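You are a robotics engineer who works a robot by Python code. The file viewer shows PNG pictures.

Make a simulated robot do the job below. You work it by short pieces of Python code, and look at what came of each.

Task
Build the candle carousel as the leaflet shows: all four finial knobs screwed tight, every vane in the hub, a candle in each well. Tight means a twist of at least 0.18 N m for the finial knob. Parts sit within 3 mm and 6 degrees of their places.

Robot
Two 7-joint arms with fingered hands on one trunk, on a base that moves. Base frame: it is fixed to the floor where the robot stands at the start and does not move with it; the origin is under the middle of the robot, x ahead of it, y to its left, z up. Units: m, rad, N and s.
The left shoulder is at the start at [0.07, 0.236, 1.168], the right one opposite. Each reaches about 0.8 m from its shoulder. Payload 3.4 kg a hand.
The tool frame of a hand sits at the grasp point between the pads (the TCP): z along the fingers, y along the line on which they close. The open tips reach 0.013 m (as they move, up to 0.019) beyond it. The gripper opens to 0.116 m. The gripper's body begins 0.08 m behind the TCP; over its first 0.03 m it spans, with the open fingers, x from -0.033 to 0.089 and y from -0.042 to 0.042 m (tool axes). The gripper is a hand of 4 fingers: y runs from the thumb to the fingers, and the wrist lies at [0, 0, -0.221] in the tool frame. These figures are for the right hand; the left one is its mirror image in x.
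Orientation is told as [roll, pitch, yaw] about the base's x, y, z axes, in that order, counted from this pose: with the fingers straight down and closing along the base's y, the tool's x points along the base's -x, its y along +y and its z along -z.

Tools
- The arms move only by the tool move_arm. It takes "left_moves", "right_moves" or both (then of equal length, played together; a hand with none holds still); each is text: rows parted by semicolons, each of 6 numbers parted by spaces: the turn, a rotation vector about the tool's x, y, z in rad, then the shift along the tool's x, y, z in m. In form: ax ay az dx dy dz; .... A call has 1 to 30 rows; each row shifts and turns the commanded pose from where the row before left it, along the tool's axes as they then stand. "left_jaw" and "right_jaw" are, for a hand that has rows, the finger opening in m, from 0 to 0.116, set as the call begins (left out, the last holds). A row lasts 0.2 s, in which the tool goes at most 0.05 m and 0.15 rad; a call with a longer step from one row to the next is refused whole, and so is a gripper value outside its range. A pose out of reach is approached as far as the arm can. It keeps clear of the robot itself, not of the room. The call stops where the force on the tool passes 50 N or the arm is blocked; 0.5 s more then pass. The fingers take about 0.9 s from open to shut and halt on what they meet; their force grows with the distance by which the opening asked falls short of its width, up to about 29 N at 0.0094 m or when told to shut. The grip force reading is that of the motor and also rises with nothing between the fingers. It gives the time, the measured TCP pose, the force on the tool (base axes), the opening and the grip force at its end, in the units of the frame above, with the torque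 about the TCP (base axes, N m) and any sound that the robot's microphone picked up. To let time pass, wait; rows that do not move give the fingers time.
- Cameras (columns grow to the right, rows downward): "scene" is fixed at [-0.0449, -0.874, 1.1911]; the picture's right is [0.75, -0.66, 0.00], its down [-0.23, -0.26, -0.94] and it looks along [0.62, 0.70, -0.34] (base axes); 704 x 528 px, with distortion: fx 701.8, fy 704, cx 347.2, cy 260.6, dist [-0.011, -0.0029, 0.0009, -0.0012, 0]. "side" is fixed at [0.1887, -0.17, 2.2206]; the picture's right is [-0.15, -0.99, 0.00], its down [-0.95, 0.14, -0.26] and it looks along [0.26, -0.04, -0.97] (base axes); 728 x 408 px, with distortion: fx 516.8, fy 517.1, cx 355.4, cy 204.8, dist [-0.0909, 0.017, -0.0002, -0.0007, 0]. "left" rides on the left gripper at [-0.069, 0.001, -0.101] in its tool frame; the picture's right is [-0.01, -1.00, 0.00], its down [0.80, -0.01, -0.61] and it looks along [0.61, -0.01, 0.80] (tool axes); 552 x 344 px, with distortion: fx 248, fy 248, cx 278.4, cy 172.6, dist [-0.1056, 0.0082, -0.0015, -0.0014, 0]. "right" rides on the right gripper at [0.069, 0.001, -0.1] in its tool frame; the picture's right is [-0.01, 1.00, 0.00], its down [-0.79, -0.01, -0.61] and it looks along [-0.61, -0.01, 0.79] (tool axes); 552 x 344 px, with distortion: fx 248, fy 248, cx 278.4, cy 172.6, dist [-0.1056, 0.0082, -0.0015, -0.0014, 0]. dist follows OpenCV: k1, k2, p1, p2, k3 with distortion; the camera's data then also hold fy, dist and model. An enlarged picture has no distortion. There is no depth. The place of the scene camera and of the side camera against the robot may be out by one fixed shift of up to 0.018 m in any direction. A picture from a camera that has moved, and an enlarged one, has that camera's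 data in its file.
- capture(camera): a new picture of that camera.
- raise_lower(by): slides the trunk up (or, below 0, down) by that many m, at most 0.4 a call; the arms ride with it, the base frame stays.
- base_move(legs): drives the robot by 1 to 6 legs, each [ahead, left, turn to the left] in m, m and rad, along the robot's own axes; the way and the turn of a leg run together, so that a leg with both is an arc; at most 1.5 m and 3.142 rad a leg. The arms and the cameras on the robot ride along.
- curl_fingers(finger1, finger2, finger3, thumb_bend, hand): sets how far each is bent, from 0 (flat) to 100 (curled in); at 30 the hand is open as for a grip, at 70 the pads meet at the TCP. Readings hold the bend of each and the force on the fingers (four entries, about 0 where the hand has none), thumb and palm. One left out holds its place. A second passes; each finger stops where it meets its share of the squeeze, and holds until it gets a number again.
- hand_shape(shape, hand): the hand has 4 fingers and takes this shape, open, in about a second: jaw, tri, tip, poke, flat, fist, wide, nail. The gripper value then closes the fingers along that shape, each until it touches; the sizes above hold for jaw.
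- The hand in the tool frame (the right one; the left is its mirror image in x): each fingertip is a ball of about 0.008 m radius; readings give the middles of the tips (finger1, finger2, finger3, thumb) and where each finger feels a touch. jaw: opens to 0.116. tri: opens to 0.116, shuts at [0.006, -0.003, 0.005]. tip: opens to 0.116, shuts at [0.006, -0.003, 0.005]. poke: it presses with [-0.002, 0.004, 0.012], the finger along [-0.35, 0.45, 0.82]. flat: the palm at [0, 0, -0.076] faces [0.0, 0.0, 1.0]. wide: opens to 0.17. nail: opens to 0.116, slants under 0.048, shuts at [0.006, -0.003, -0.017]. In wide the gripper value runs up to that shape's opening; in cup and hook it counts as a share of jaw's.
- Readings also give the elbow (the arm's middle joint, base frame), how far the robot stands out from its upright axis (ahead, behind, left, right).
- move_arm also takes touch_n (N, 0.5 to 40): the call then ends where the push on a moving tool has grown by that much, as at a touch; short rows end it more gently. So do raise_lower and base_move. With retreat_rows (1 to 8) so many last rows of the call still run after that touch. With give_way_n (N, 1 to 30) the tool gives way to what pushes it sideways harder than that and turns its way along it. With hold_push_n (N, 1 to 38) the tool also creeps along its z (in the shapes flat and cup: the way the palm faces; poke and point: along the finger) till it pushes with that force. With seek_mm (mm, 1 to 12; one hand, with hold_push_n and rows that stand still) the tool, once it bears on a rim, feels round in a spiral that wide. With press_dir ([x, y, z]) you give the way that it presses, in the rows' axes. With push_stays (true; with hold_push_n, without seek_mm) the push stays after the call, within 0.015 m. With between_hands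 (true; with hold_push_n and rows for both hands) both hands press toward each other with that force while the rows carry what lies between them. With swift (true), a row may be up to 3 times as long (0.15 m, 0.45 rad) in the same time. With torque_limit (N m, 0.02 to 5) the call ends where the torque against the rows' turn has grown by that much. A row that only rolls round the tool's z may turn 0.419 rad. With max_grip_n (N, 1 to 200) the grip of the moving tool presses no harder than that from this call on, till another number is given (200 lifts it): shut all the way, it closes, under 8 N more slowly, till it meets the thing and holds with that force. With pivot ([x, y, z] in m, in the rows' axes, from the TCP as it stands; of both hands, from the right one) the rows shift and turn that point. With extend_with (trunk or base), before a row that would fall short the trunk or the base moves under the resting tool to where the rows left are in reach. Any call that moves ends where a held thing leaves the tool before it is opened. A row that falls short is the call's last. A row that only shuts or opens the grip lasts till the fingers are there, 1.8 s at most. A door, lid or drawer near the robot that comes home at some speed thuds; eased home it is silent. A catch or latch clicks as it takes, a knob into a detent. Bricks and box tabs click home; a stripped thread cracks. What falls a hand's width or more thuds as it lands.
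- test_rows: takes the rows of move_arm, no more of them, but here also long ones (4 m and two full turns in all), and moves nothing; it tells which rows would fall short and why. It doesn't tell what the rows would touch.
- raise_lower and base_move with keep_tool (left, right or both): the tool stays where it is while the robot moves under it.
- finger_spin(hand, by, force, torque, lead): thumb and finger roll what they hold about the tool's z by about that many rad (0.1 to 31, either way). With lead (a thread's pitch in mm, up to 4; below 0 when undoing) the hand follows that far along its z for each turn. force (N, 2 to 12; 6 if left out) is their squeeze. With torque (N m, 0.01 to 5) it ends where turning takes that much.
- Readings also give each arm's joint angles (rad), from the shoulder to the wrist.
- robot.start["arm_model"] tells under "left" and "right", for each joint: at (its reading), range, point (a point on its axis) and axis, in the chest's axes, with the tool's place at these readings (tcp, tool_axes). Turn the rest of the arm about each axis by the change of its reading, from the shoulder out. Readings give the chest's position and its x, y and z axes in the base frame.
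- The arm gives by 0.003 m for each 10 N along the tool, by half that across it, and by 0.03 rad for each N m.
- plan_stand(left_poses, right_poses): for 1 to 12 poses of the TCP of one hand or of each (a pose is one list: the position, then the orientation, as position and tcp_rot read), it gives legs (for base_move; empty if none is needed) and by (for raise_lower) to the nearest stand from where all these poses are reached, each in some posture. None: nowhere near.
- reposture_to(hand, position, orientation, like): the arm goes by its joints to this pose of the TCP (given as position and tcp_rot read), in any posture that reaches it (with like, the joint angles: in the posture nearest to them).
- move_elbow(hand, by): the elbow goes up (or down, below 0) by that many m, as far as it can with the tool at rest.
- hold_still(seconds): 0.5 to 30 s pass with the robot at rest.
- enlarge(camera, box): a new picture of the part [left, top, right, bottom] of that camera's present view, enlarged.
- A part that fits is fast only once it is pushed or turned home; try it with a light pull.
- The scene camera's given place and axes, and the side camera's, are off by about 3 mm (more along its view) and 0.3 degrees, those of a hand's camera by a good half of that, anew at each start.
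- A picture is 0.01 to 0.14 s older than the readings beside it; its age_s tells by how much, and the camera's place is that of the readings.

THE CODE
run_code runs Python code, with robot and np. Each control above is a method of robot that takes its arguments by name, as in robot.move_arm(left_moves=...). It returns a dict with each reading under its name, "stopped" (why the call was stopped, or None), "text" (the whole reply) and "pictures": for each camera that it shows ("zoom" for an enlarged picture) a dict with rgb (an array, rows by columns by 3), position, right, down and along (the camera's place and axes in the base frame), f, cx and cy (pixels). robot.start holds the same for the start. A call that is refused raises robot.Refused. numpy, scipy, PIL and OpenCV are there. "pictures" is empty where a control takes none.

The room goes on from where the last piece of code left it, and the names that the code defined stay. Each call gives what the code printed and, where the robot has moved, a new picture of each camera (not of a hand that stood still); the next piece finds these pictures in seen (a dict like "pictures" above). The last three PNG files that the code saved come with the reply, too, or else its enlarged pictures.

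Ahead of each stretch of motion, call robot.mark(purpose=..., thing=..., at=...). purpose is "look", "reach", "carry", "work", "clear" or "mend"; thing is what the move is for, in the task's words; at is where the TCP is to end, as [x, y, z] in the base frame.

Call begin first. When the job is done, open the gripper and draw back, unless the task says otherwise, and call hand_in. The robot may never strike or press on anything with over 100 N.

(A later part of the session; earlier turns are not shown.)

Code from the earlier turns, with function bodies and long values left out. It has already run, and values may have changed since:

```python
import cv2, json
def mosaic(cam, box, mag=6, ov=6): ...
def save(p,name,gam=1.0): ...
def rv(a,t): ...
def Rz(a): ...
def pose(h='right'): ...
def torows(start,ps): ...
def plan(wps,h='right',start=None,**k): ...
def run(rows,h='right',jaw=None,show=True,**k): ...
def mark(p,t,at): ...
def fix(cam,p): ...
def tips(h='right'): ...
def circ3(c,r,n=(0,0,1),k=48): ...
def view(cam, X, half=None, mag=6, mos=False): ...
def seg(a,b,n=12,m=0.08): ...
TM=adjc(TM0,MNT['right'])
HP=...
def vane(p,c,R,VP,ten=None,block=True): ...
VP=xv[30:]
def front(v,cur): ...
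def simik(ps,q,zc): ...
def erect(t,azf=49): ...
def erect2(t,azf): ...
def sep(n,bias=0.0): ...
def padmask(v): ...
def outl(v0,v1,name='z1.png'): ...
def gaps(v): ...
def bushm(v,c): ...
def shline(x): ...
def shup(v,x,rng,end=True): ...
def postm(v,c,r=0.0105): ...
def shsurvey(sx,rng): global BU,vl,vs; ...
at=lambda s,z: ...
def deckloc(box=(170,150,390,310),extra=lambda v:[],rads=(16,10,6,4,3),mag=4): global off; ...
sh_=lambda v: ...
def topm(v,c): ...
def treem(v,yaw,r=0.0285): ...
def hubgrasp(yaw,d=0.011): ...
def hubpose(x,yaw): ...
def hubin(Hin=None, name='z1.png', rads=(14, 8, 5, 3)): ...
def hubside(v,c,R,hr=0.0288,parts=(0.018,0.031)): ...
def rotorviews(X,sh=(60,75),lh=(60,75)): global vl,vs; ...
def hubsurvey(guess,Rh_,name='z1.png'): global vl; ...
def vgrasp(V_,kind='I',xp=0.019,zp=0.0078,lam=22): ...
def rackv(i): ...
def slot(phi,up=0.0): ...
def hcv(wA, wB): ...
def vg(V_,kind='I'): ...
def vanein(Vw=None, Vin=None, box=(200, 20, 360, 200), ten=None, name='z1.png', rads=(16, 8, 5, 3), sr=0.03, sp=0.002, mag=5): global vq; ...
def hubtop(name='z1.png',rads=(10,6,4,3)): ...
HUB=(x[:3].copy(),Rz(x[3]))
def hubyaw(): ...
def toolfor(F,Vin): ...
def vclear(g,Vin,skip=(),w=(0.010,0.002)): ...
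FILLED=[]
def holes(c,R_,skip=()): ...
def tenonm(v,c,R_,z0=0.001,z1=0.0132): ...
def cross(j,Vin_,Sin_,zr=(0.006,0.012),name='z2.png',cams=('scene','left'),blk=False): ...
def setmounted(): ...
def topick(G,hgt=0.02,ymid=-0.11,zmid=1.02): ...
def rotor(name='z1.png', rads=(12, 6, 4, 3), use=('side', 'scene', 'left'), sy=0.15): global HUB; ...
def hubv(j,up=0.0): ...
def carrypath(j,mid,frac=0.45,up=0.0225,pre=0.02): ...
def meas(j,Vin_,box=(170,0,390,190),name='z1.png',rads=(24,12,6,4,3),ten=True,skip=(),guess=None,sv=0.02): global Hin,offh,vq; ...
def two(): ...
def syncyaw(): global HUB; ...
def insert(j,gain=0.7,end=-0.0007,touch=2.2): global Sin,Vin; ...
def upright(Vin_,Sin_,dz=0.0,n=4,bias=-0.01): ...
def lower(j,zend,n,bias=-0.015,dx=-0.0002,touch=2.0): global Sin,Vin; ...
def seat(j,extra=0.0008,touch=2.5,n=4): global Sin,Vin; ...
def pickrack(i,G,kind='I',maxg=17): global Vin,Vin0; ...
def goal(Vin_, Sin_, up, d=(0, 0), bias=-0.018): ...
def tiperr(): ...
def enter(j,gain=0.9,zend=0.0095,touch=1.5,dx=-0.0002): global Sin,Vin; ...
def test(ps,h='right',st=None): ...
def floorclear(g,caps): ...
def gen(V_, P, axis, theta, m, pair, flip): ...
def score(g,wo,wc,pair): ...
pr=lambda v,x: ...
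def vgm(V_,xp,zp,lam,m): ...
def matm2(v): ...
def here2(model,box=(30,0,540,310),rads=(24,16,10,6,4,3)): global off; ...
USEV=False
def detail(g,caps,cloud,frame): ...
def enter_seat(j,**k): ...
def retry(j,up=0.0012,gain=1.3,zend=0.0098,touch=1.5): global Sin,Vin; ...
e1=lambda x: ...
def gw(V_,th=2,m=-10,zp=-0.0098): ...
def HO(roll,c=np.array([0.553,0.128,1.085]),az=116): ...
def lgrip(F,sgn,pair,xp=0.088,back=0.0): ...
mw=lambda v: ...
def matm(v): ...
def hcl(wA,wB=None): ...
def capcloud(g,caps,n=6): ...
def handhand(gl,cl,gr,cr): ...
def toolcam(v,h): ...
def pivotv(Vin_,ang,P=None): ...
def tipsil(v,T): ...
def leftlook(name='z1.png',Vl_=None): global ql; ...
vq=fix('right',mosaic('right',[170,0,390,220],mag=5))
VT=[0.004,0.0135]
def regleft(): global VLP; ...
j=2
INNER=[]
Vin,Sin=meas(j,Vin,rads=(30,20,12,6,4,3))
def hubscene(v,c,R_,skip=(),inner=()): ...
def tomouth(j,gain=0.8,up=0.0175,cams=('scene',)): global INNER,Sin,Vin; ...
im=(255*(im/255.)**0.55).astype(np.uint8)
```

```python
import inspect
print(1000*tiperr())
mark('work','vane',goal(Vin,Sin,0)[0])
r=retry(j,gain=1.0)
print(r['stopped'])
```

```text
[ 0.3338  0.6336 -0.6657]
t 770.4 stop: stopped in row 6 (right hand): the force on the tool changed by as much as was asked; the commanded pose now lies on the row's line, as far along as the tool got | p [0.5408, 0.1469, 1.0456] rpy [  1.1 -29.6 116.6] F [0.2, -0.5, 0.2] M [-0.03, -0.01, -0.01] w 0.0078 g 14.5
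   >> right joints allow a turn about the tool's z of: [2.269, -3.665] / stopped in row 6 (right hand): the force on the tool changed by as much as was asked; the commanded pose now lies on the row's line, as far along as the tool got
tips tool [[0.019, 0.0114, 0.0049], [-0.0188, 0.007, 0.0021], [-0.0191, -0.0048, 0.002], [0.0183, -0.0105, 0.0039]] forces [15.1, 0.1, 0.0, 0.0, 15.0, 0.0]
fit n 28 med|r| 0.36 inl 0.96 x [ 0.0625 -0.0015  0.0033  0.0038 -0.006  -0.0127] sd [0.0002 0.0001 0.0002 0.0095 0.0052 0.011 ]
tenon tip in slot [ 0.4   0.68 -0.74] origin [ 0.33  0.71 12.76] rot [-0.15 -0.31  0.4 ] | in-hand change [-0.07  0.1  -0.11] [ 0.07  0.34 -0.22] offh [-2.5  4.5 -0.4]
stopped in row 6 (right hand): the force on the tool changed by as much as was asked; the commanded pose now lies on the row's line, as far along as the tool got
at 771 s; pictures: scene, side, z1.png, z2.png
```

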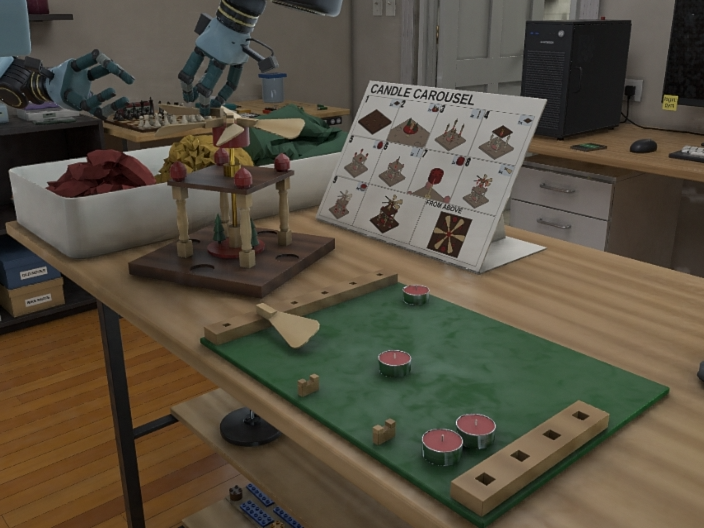

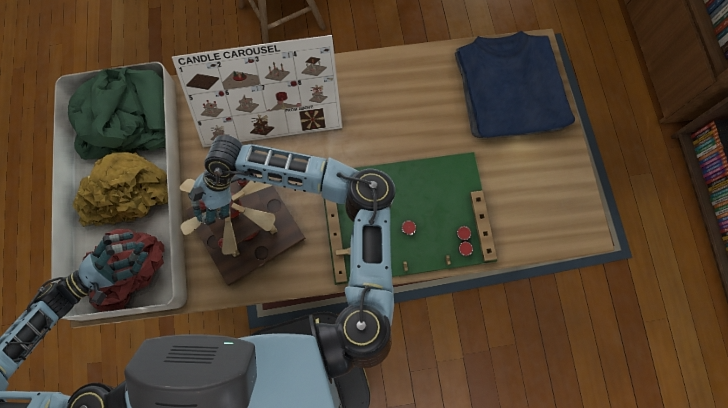

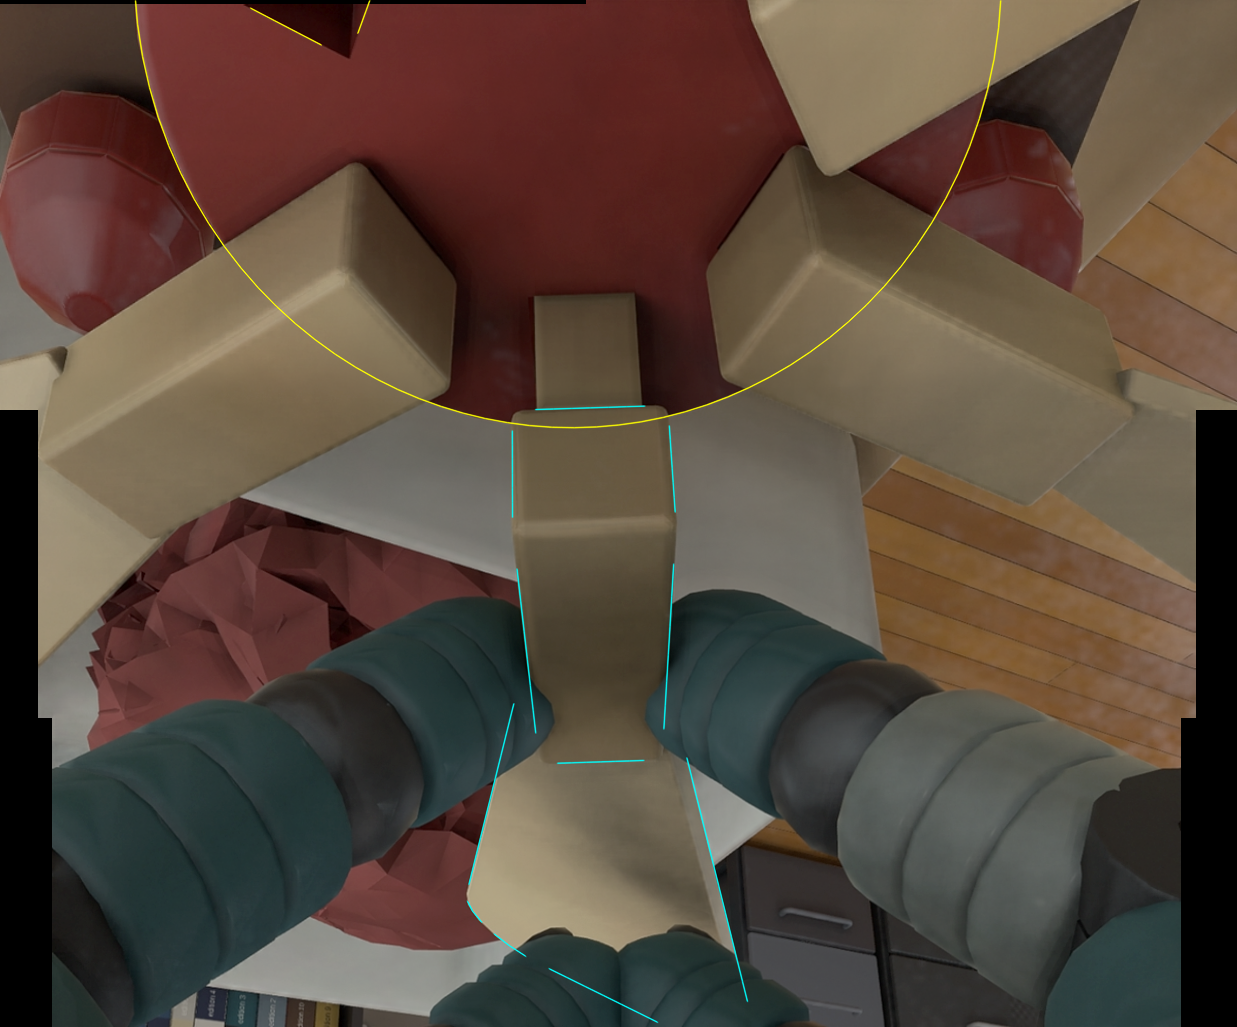

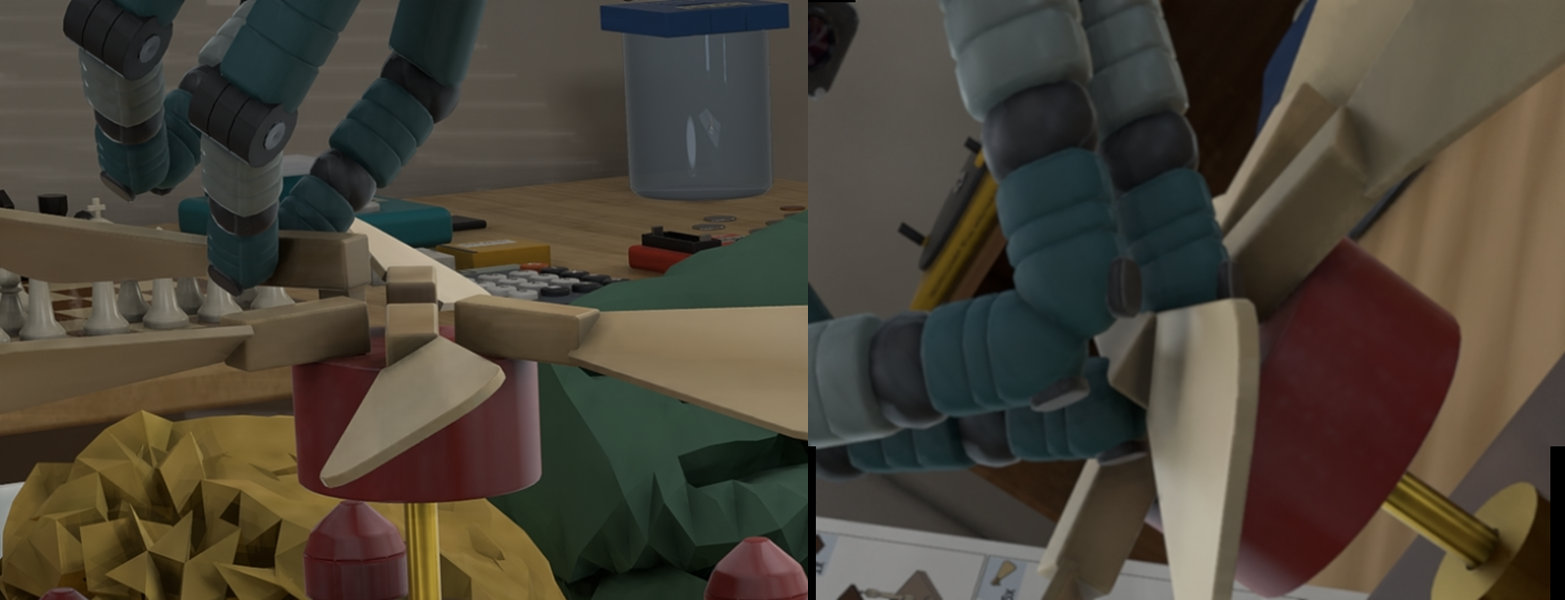

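```python
cross(j,Vin,Sin,cams=('scene',))
print(r['text'])
```

```text
scene dir in slot [-0.86 -0.51] tip lateral 0.53 (hand cam says -0.69 ) hub shift [1.15 0.03]
clock: 770.4
left_position: [0.4793, 0.3163, 1.0607]
left_tcp_rot: [1.586, -0.521, -2.678]
left_wrist_force: [0.5, 0.1, -0.2]
left_moment: [-0.01, -0.01, -0.02]
left_grip_width: 0.0237
left_grasp_force: 0.0
left_shape: jaw
left_bend: [62.0, 62.0, 62.0, 62.0]
left_finger forces: [0.0, 0.1, 0.0, 0.0, 0.0, 0.0]
left_fingertips: [[-0.0186, 0.0192, 0.0049], [0.0187, 0.0201, 0.0045], [0.0186, -0.0194, 0.0055], [-0.019, -0.02, 0.0044]]
left_joint angles: [1.349, 1.412, -2.103, 1.82, 0.372, 0.979, 1.173]
left_elbow: [0.1582, 0.5643, 1.266]
right_position: [0.5408, 0.1469, 1.0456]
right_tcp_rot: [0.02, -0.517, 2.035]
right_wrist_force: [0.2, -0.5, 0.2]
right_moment: [-0.03, -0.01, -0.01]
right_grip_width: 0.0078
right_grasp_force: 14.5
right_shape: jaw
right_bend: [68.0, 71.0, 73.0, 67.0]
right_finger forces: [15.1, 0.1, 0.0, 0.0, 15.0, 0.0]
right_fingertips: [[0.019, 0.0114, 0.0049], [-0.0188, 0.007, 0.0021], [-0.0191, -0.0048, 0.002], [0.0183, -0.0105, 0.0039]]
right_touch: [[0.0183, 0.0056, 0.0037], -, -, [0.0173, -0.006, 0.0042]]
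right_joint angles: [1.295, 0.44, -1.386, 1.559, -1.429, 1.288, 0.721]
right_elbow: [0.4664, -0.2272, 1.2284]
right joints allow a turn about the tool's z of: [2.269, -3.665]
trunk travel left (down, up): [-0.801, 0.139]
robot x, y, heading: [0.1032, 0.0474, 0.148]
stands out: [0.544, 0.263, 0.567, 0.394]
chest position: [0.1007, 0.0513, 1.295]
chest axes: [[0.989, 0.1479, -0.0024], [-0.1479, 0.989, -0.0012], [0.0022, 0.0015, 1.0]]
stopped in row 6 (right hand): the force on the tool changed by as much as was asked; the commanded pose now lies on the row's line, as far along as the tool got
at 771 s; pictures: z2.png
```

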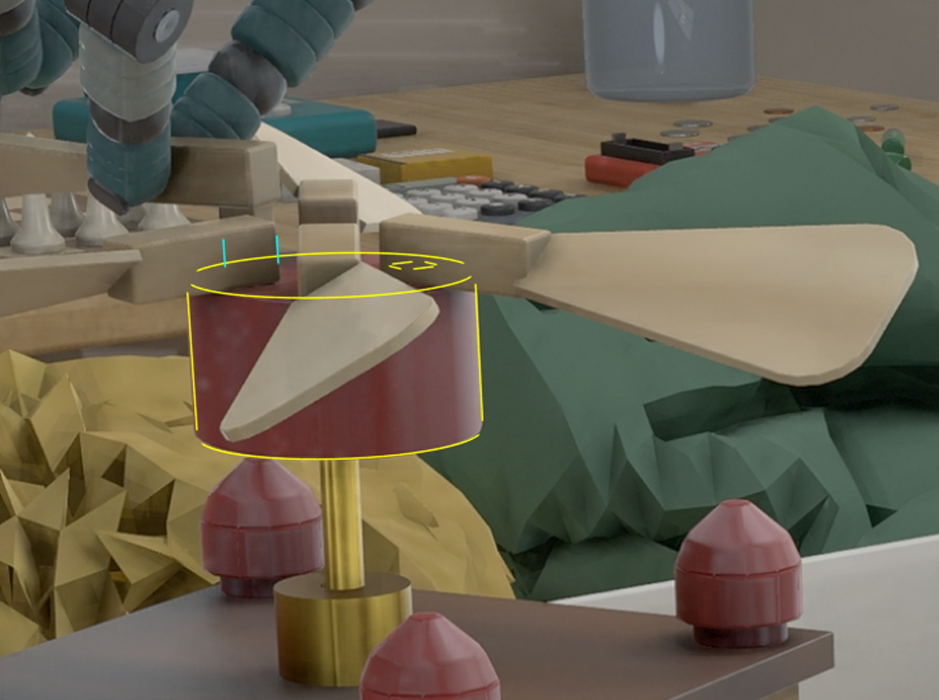

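```python
Rw_=pose()[1]@Hin[1]; print('hub yaw now',np.degrees(np.arctan2(Rw_[1,0],Rw_[0,0])),'stored',hubyaw(), 'tilt',np.degrees(Rw_[:2,2]))
v=fix('right',mosaic('right',[262,40,314,92],mag=6)) 
from PIL import Image
im=v['rgb']; print(im.shape)
im2=(255*(im/255.)**0.6).astype(np.uint8)
Image.fromarray(im2).resize((1000,int(1000*im.shape[0]/im.shape[1])),Image.BICUBIC).save('z1.png')
print(VT,HP,VP)
w=view('side',HUB[0],half=(62,62),mag=6); save(w['rgb'],'z2.png')
```

```text
hub yaw now -3.2987230390162767 stored -2.573005188595852 tilt [-0.3532 -0.1975]
(377, 601, 3)
[0.004, 0.0135] [0.019  0.0042 0.0288] [-0.0055  0.0273  0.006   0.012   0.0084  0.1047  0.026   0.0123  0.5189  0.0057  0.0024]
at 771 s; pictures: z1.png, z2.png
```

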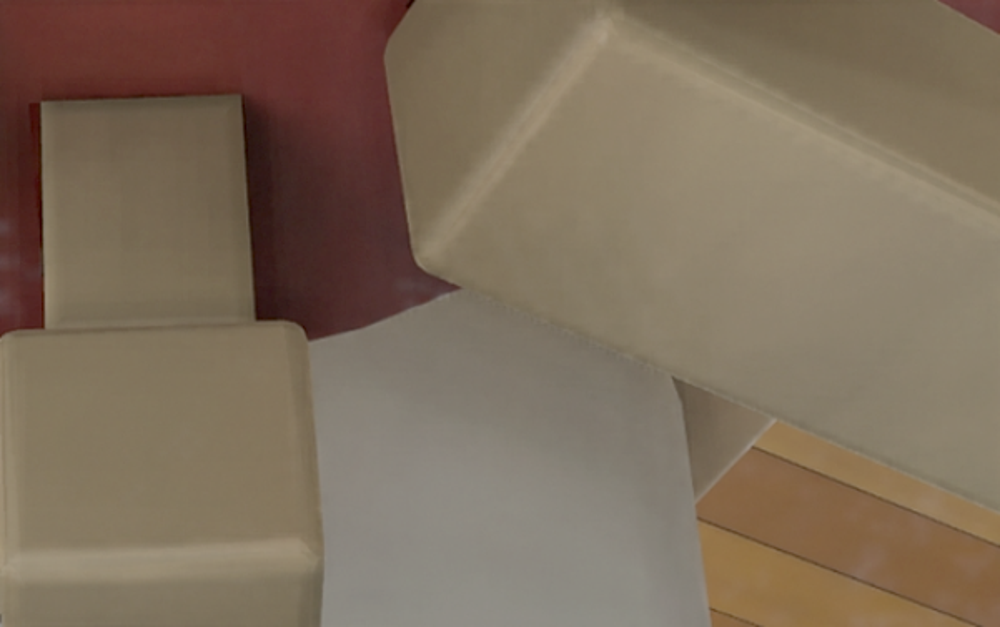

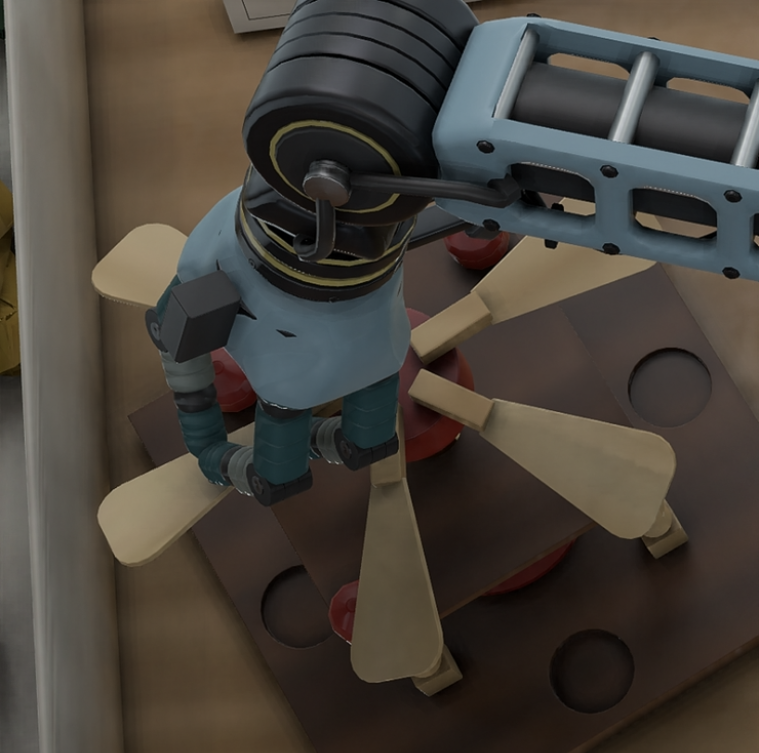

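```python
mark('mend','vane',goal(Vin,Sin,0)[0])
p,R_=pose(); rad=R_@Sin[1][:,0]; tan=R_@Sin[1][:,1]
ps=[(p+np.array([0,0,0.0028])*s+(rad*0.0006-tan*0.0002)*s*s,R_) for s in (0.4,0.8,1.0)]
r=run(torows(pose(),ps)); tips()
Vin,Sin=meas(j,Vin,rads=(20,14,9,6,4,3))
def tz(name='z2.png',box=(252,35,304,87)):
    v=fix('right',mosaic('right',list(box),mag=6)); v.update(TM); im=(255*(v['rgb']/255.)**0.6).astype(np.uint8)
    Image.fromarray(im).resize((1200,int(1200*im.shape[0]/im.shape[1])),Image.BICUBIC).save(name); return v
v=tz()
cross(j,Vin,Sin,cams=('scene',),name=None)
```

```text
t 771.4 stop: None | p [0.5405, 0.1504, 1.0483] rpy [  1.1 -29.6 116.5] F [0.4, 0.5, 0.1] M [0.0, -0.02, -0.02] w 0.0078 g 14.3
   >> right joints allow a turn about the tool's z of: [2.269, -3.665]
tips tool [[0.019, 0.0114, 0.0049], [-0.0188, 0.007, 0.0021], [-0.0191, -0.0048, 0.002], [0.0183, -0.0105, 0.0039]] forces [14.9, 0.0, 0.0, 0.0, 14.9, 0.1]
fit n 9 med|r| 0.65 inl 0.67 x [ 0.0675 -0.0001  0.0017 -0.0064  0.0012 -0.    ] sd [0.0004 0.0002 0.0005 0.0141 0.0123 0.06  ]
tenon tip in slot [ 5.69 -1.25  0.18] origin [ 5.15 -1.01 13.66] rot [-1.01 -2.3  -0.18] | in-hand change [ 0.34 -0.12  0.15] [-0.21 -1.7   0.19] offh [-3.2  6.2 -2.1]
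scene dir in slot [-0.86 -0.51] tip lateral -4.5 (hand cam says -4.26 ) hub shift [-0.07 -0.11]
at 771 s; pictures: scene, side, z1.png, z2.png
```

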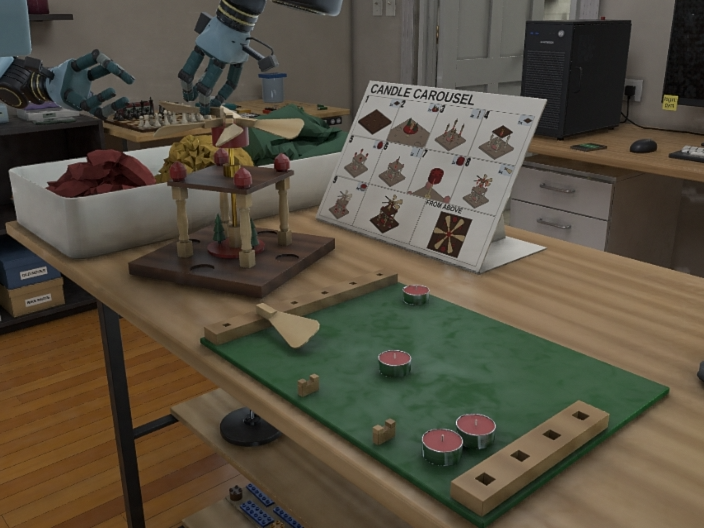

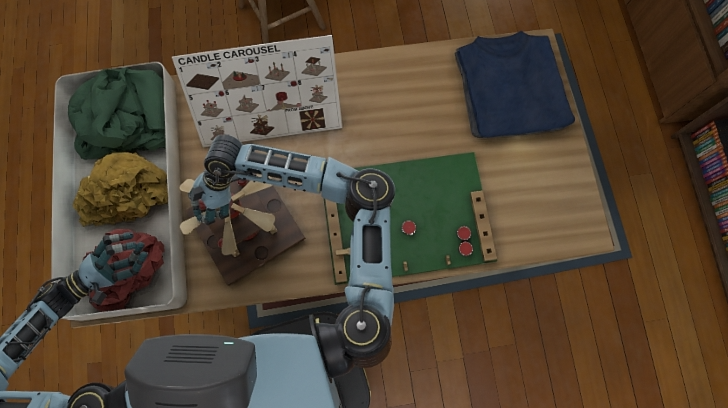

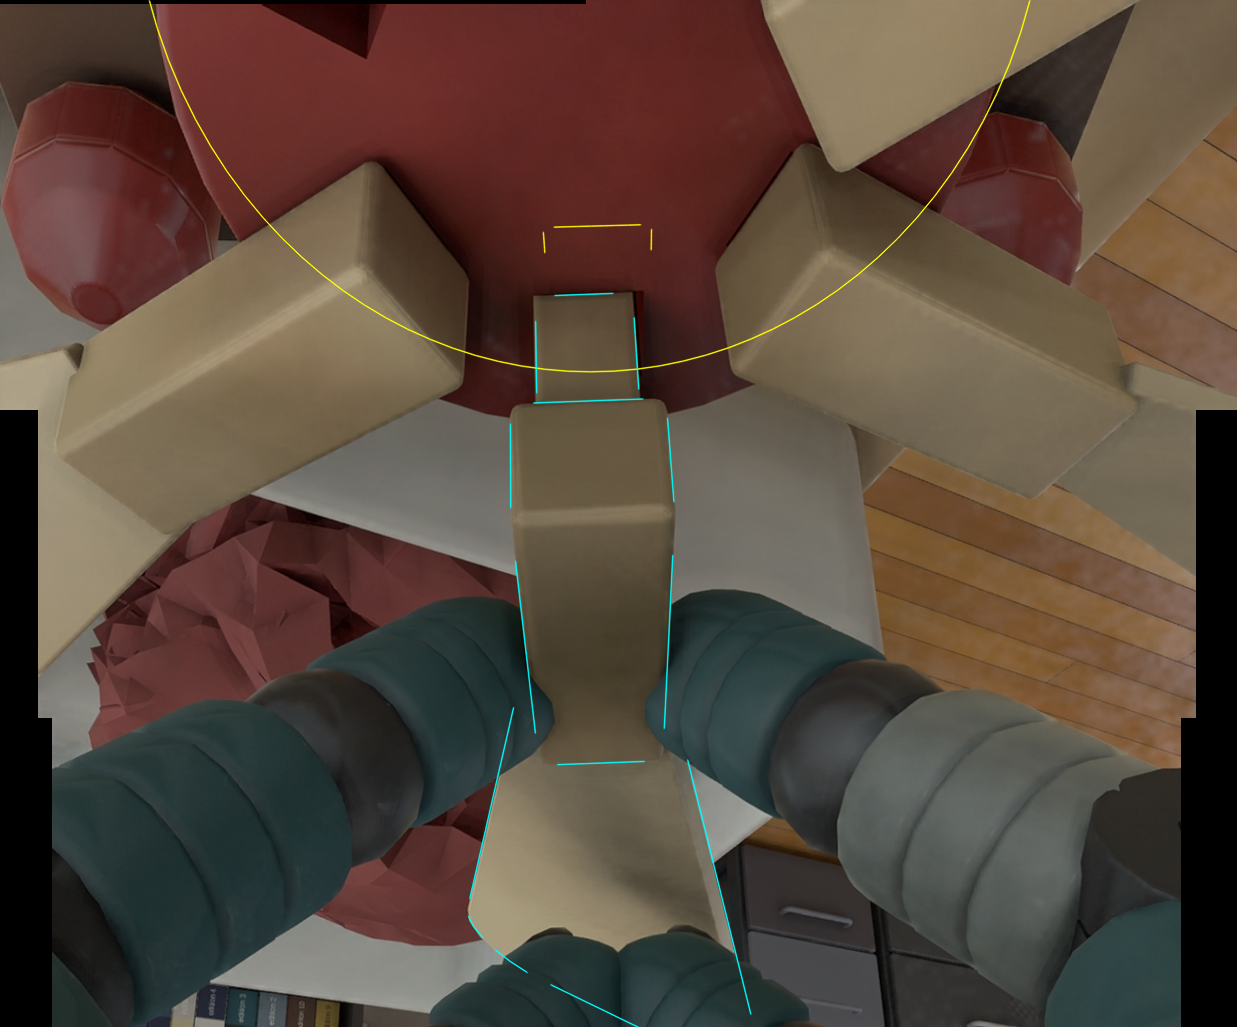

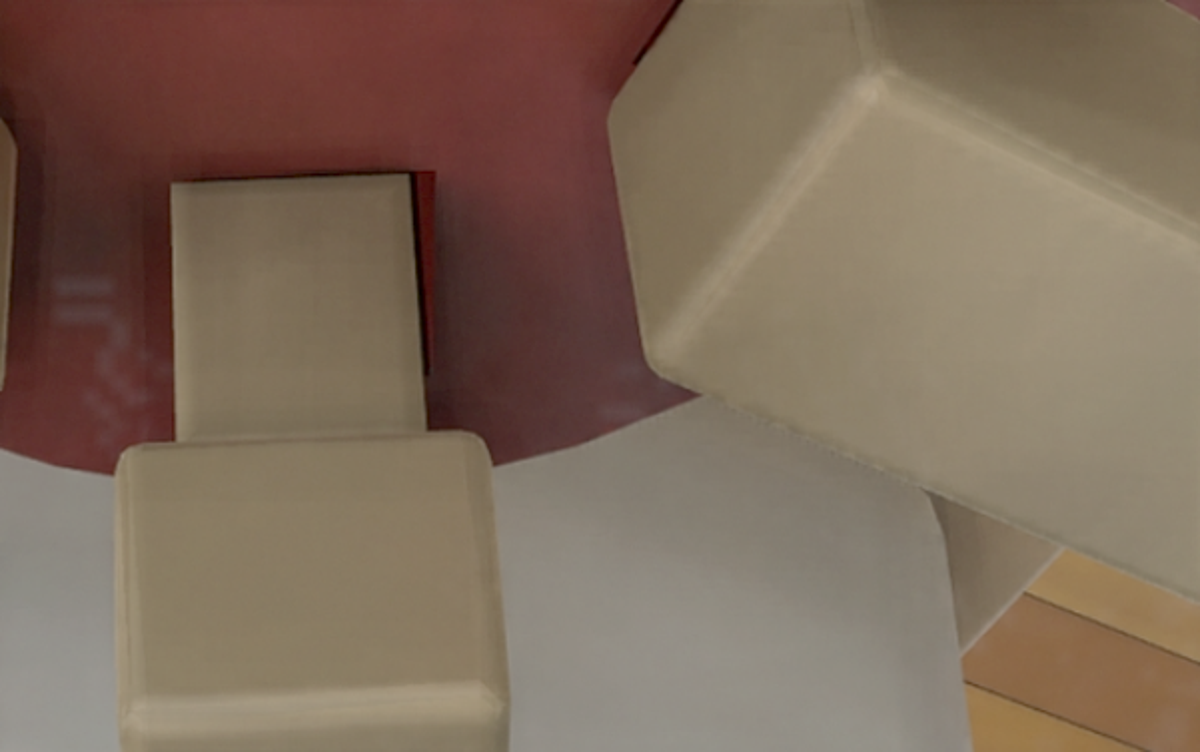

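```python
offh=np.array([-0.0017,0.0015,-0.0008])
Vin,Sin=meas(j,Vin,rads=(20,14,9,6,4,3))
Rw_=pose()[1]@Hin[1]; print('hub yaw now',np.degrees(np.arctan2(Rw_[1,0],Rw_[0,0])),'stored',hubyaw(), 'tilt',np.degrees(Rw_[:2,2]))
```

```text
fit n 47 med|r| 0.51 inl 0.91 x [ 0.0621 -0.0008  0.0054 -0.0037 -0.0066 -0.0328] sd [0.0001 0.0001 0.0002 0.0052 0.0052 0.0038]
tenon tip in slot [-0.78  0.1   0.71] origin [-1.35  0.22 14.19] rot [-0.54 -2.42  1.69] | in-hand change [-0.   -0.    0.03] [-0.03 -0.02  0.  ] offh [-0.9  0.1 -1.5]
hub yaw now -4.452901718836443 stored -2.573005188595852 tilt [-0.3648  0.2367]
at 771 s; pictures: z1.png
```

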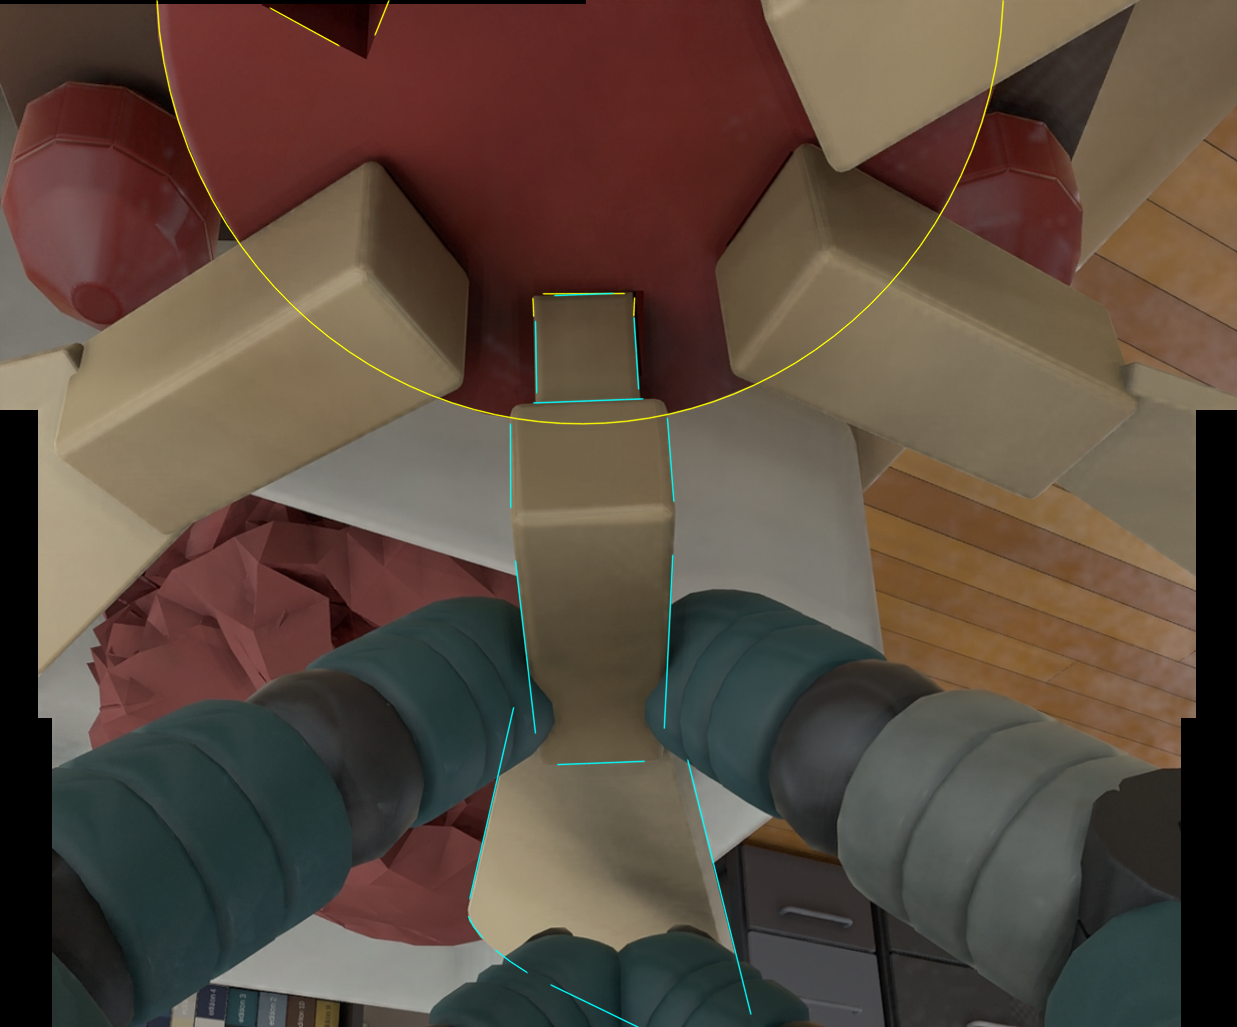

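```python
USEV=True
Vin,Sin=meas(j,Vin,rads=(14,9,6,4,3),skip=(j,))
Rw_=pose()[1]@Hin[1]; print('hub yaw now',np.degrees(np.arctan2(Rw_[1,0],Rw_[0,0])),'stored',hubyaw(), 'tilt',np.degrees(Rw_[:2,2]))
USEV=False
Vin,Sin=meas(j,Vin,rads=(14,9,6,4,3),skip=(j,),name='z2.png')
Rw_=pose()[1]@Hin[1]; print('hub yaw now',np.degrees(np.arctan2(Rw_[1,0],Rw_[0,0])),'stored',hubyaw(), 'tilt',np.degrees(Rw_[:2,2]))
```

```text
fit n 92 med|r| 0.55 inl 0.77 x [ 0.0626 -0.0009  0.004   0.0264  0.0061  0.0055] sd [0.     0.     0.0001 0.002  0.0017 0.0013]
tenon tip in slot [ 0.34 -0.48 -0.84] origin [ 0.21 -0.39 12.66] rot [-0.37 -0.57 -0.5 ] | in-hand change [-0.   -0.    0.01] [-0.02 -0.02 -0.  ] offh [-1.5  1.  -2.4]
hub yaw now -2.2545184477939157 stored -2.573005188595852 tilt [ 0.2864 -1.5243]
fit n 28 med|r| 0.53 inl 0.96 x [ 0.0624 -0.0007  0.0051  0.0081 -0.0084 -0.0158] sd [0.0002 0.0001 0.0002 0.0105 0.0053 0.0112]
tenon tip in slot [-0.32 -0.34  0.36] origin [-0.76 -0.32 13.85] rot [-0.1  -1.86  0.71] | in-hand change [-0.01  0.01  0.03] [ 0.05  0.03 -0.  ] offh [-1.   0.5 -1.6]
hub yaw now -3.4818938947186044 stored -2.573005188595852 tilt [-0.5063 -0.4404]
at 771 s; pictures: z1.png, z2.png
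```

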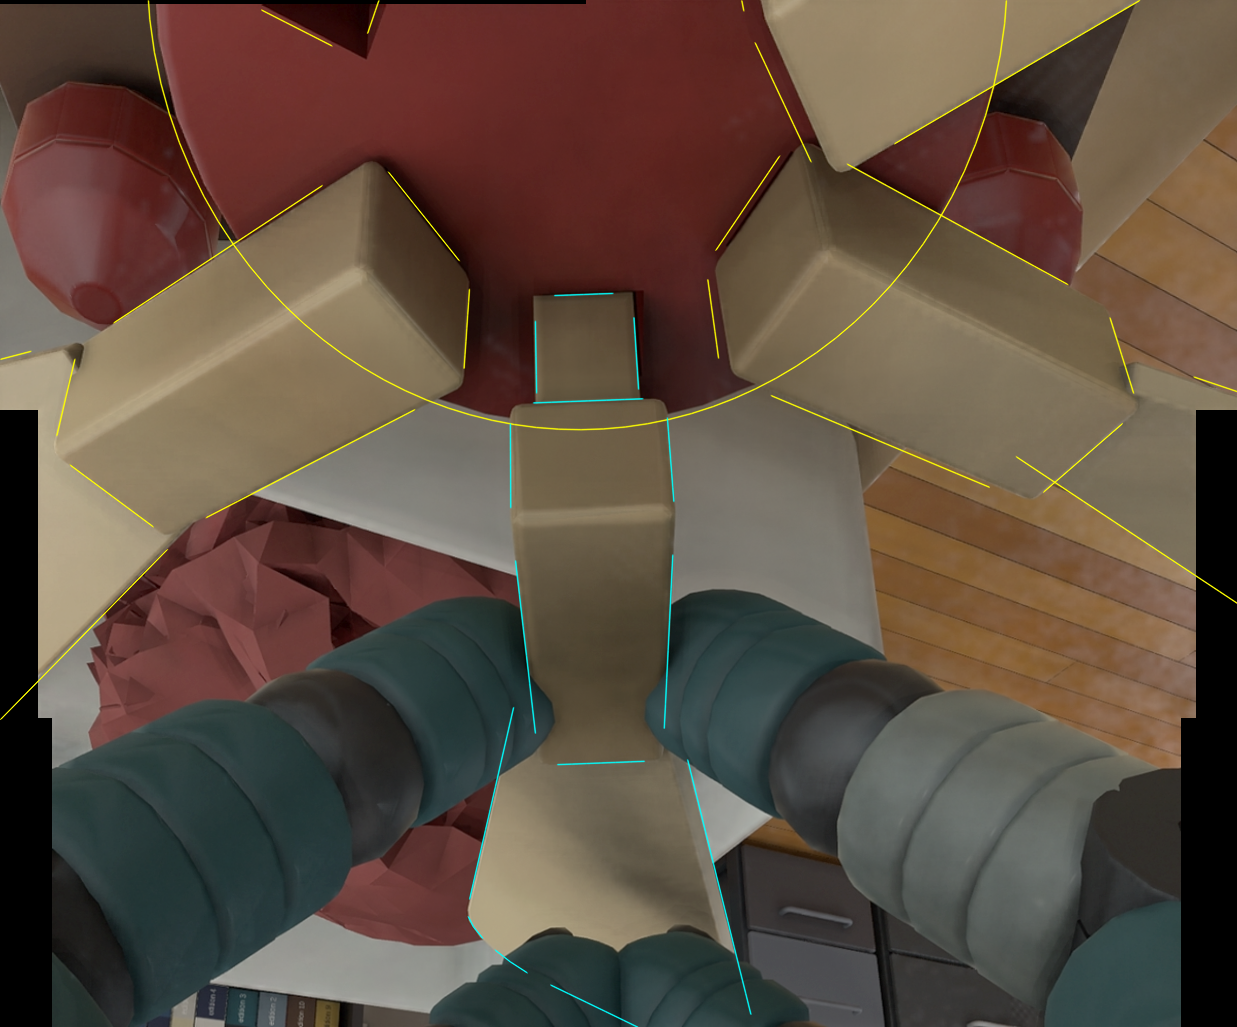

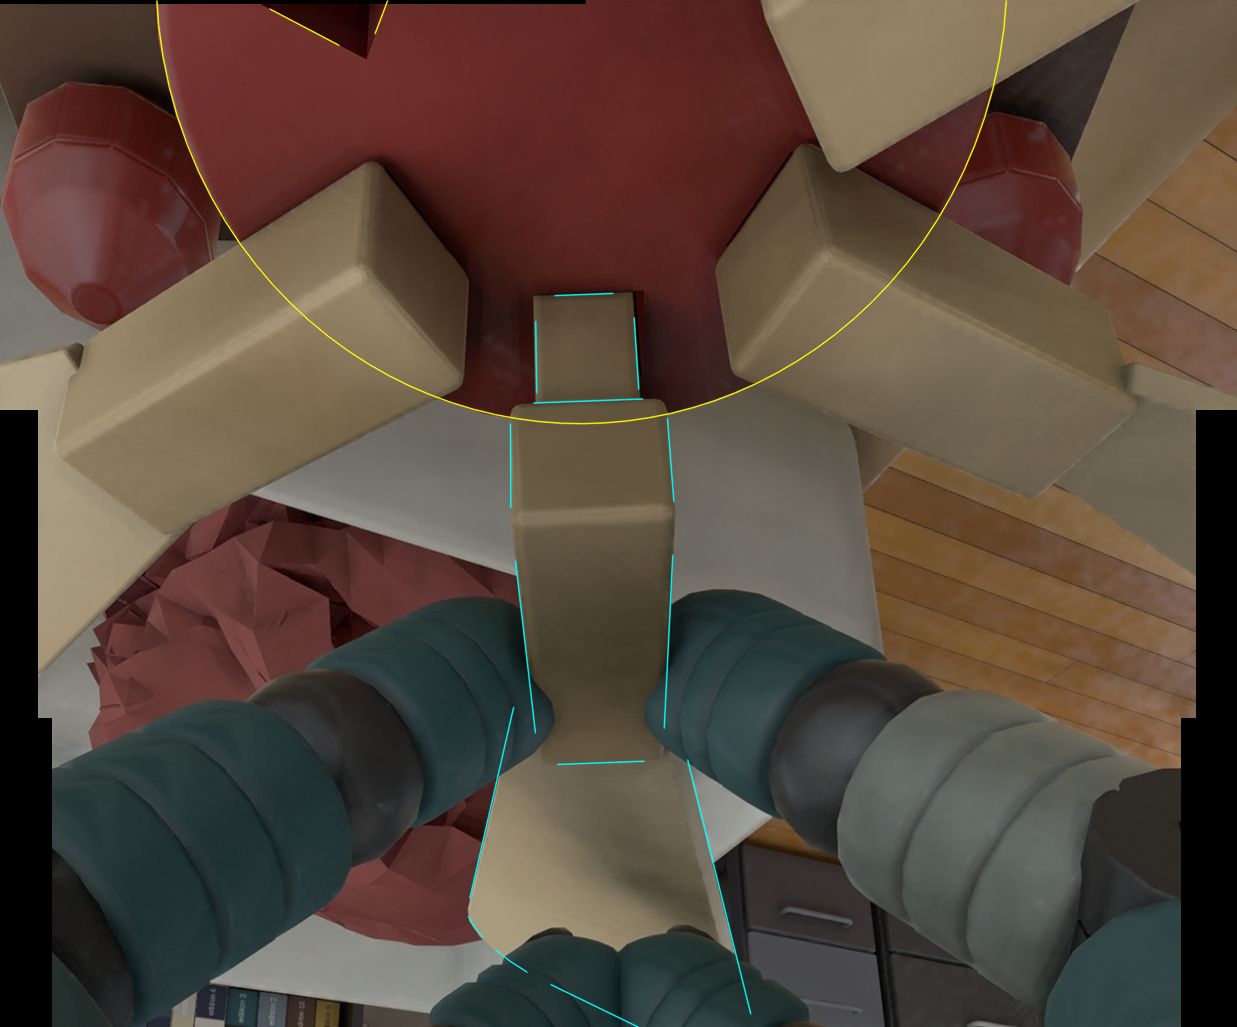

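```python
p,R_=pose(); rad=R_@Sin[1][:,0]; tan=R_@Sin[1][:,1]
ps=[(p+(rad*0.00035+tan*0.00045+np.array([0,0,-0.0002]))*s,R_) for s in (0.5,1.0)]
r=run(torows(pose(),ps)); tips()
Vin,Sin=meas(j,Vin,rads=(14,9,6,4,3),skip=(j,),name=None)
v=tz('z1.png',box=(240,35,292,87))
```

```text
t 771.9 stop: None | p [0.5403, 0.1506, 1.0487] rpy [  1.1 -29.7 116.6] F [0.2, -1.3, 0.3] M [-0.03, -0.02, -0.03] w 0.0078 g 15.0
   >> right joints allow a turn about the tool's z of: [2.269, -3.665]
tips tool [[0.019, 0.0114, 0.0049], [-0.0188, 0.007, 0.0021], [-0.0191, -0.0048, 0.002], [0.0183, -0.0105, 0.0039]] forces [14.9, 0.0, 0.1, 0.0, 14.9, 0.0]
fit n 27 med|r| 0.49 inl 0.89 x [ 0.0628 -0.0007  0.0053  0.0083 -0.0071 -0.0166] sd [0.0002 0.0001 0.0002 0.011  0.0064 0.0138]
tenon tip in slot [-0.09 -0.28  0.84] origin [-0.56 -0.25 14.34] rot [-0.17 -1.96  0.81] | in-hand change [ 0.03 -0.   -0.06] [-0.01 -0.03  0.  ] offh [-0.9  0.5 -1.5]
at 772 s; pictures: scene, side, z1.png
```

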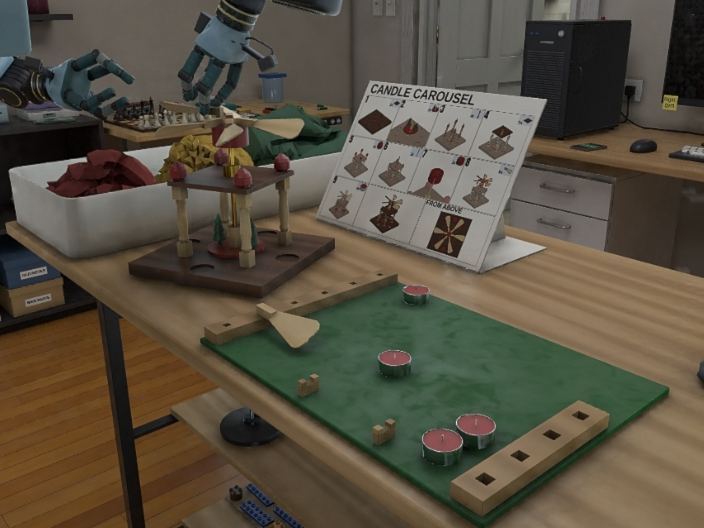

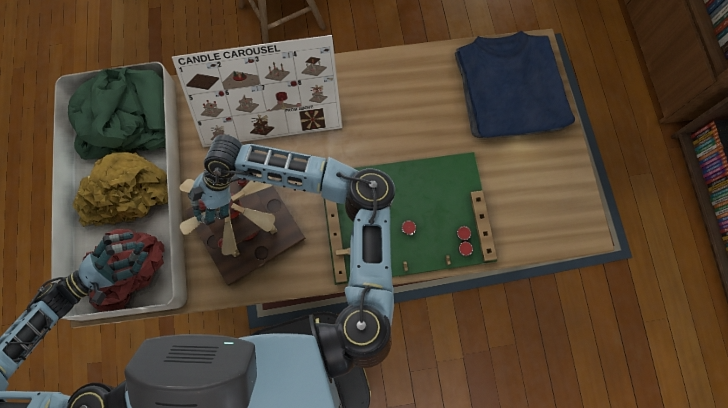

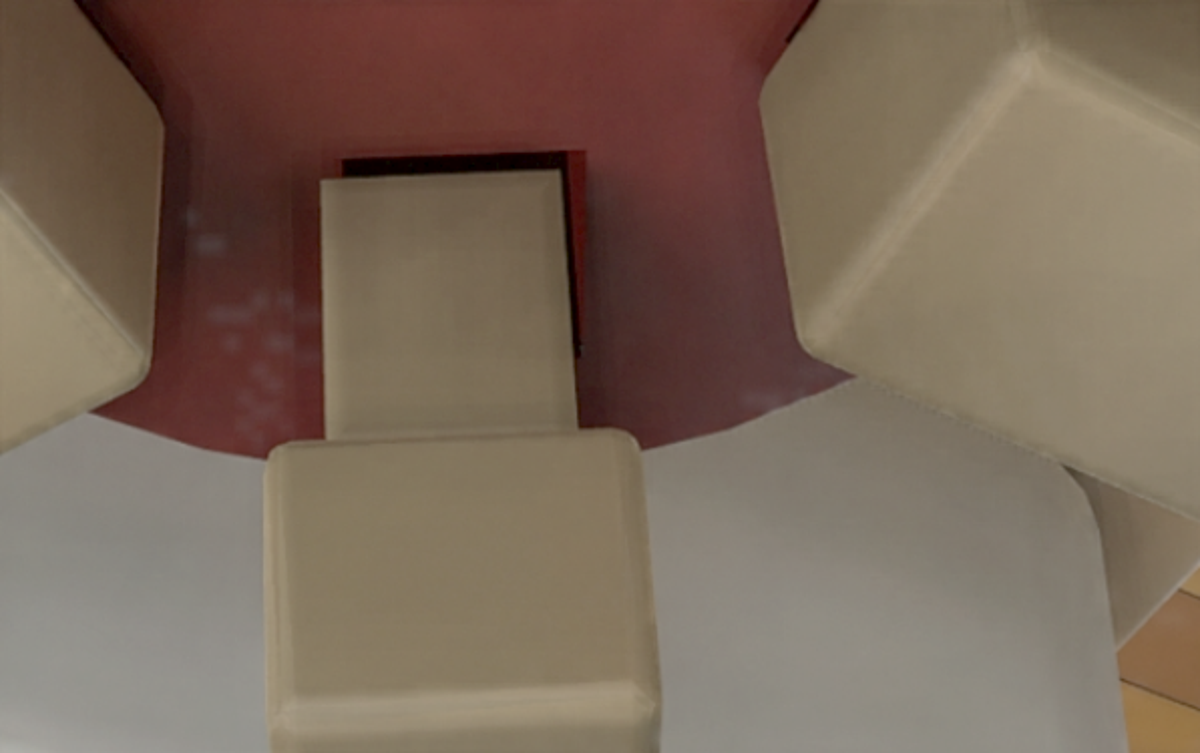

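```python
p,R_=pose(); rad=R_@Sin[1][:,0]; tan=R_@Sin[1][:,1]
ps=[(p+(rad*0.0001+tan*0.0007+np.array([0,0,-0.0004]))*s,R_) for s in (0.5,1.0)]
r=run(torows(pose(),ps)); tips()
Vin,Sin=meas(j,Vin,rads=(14,9,6,4,3),skip=(j,),name=None)
v=tz('z1.png',box=(240,35,292,87))
```

```text
t 772.5 stop: None | p [0.5397, 0.1501, 1.0481] rpy [  1.1 -29.7 116.6] F [0.5, -0.3, 0.1] M [-0.01, -0.01, 0.01] w 0.0078 g 14.4
   >> right joints allow a turn about the tool's z of: [2.269, -3.665]
tips tool [[0.019, 0.0114, 0.0049], [-0.0188, 0.007, 0.0021], [-0.0191, -0.0048, 0.002], [0.0183, -0.0105, 0.0039]] forces [14.9, 0.1, 0.1, 0.1, 14.9, 0.1]
fit n 30 med|r| 0.69 inl 0.73 x [ 0.0638 -0.0015  0.0051  0.0003 -0.0005 -0.0127] sd [0.0003 0.0001 0.0003 0.012  0.0084 0.0187]
tenon tip in slot [0.79 0.45 1.27] origin [ 0.28  0.63 14.76] rot [-0.78 -2.15  0.6 ] | in-hand change [ 0.01 -0.01 -0.03] [-0.05  0.02  0.  ] offh [-1.5  1.4 -0.6]
at 773 s; pictures: scene, side, z1.png
```

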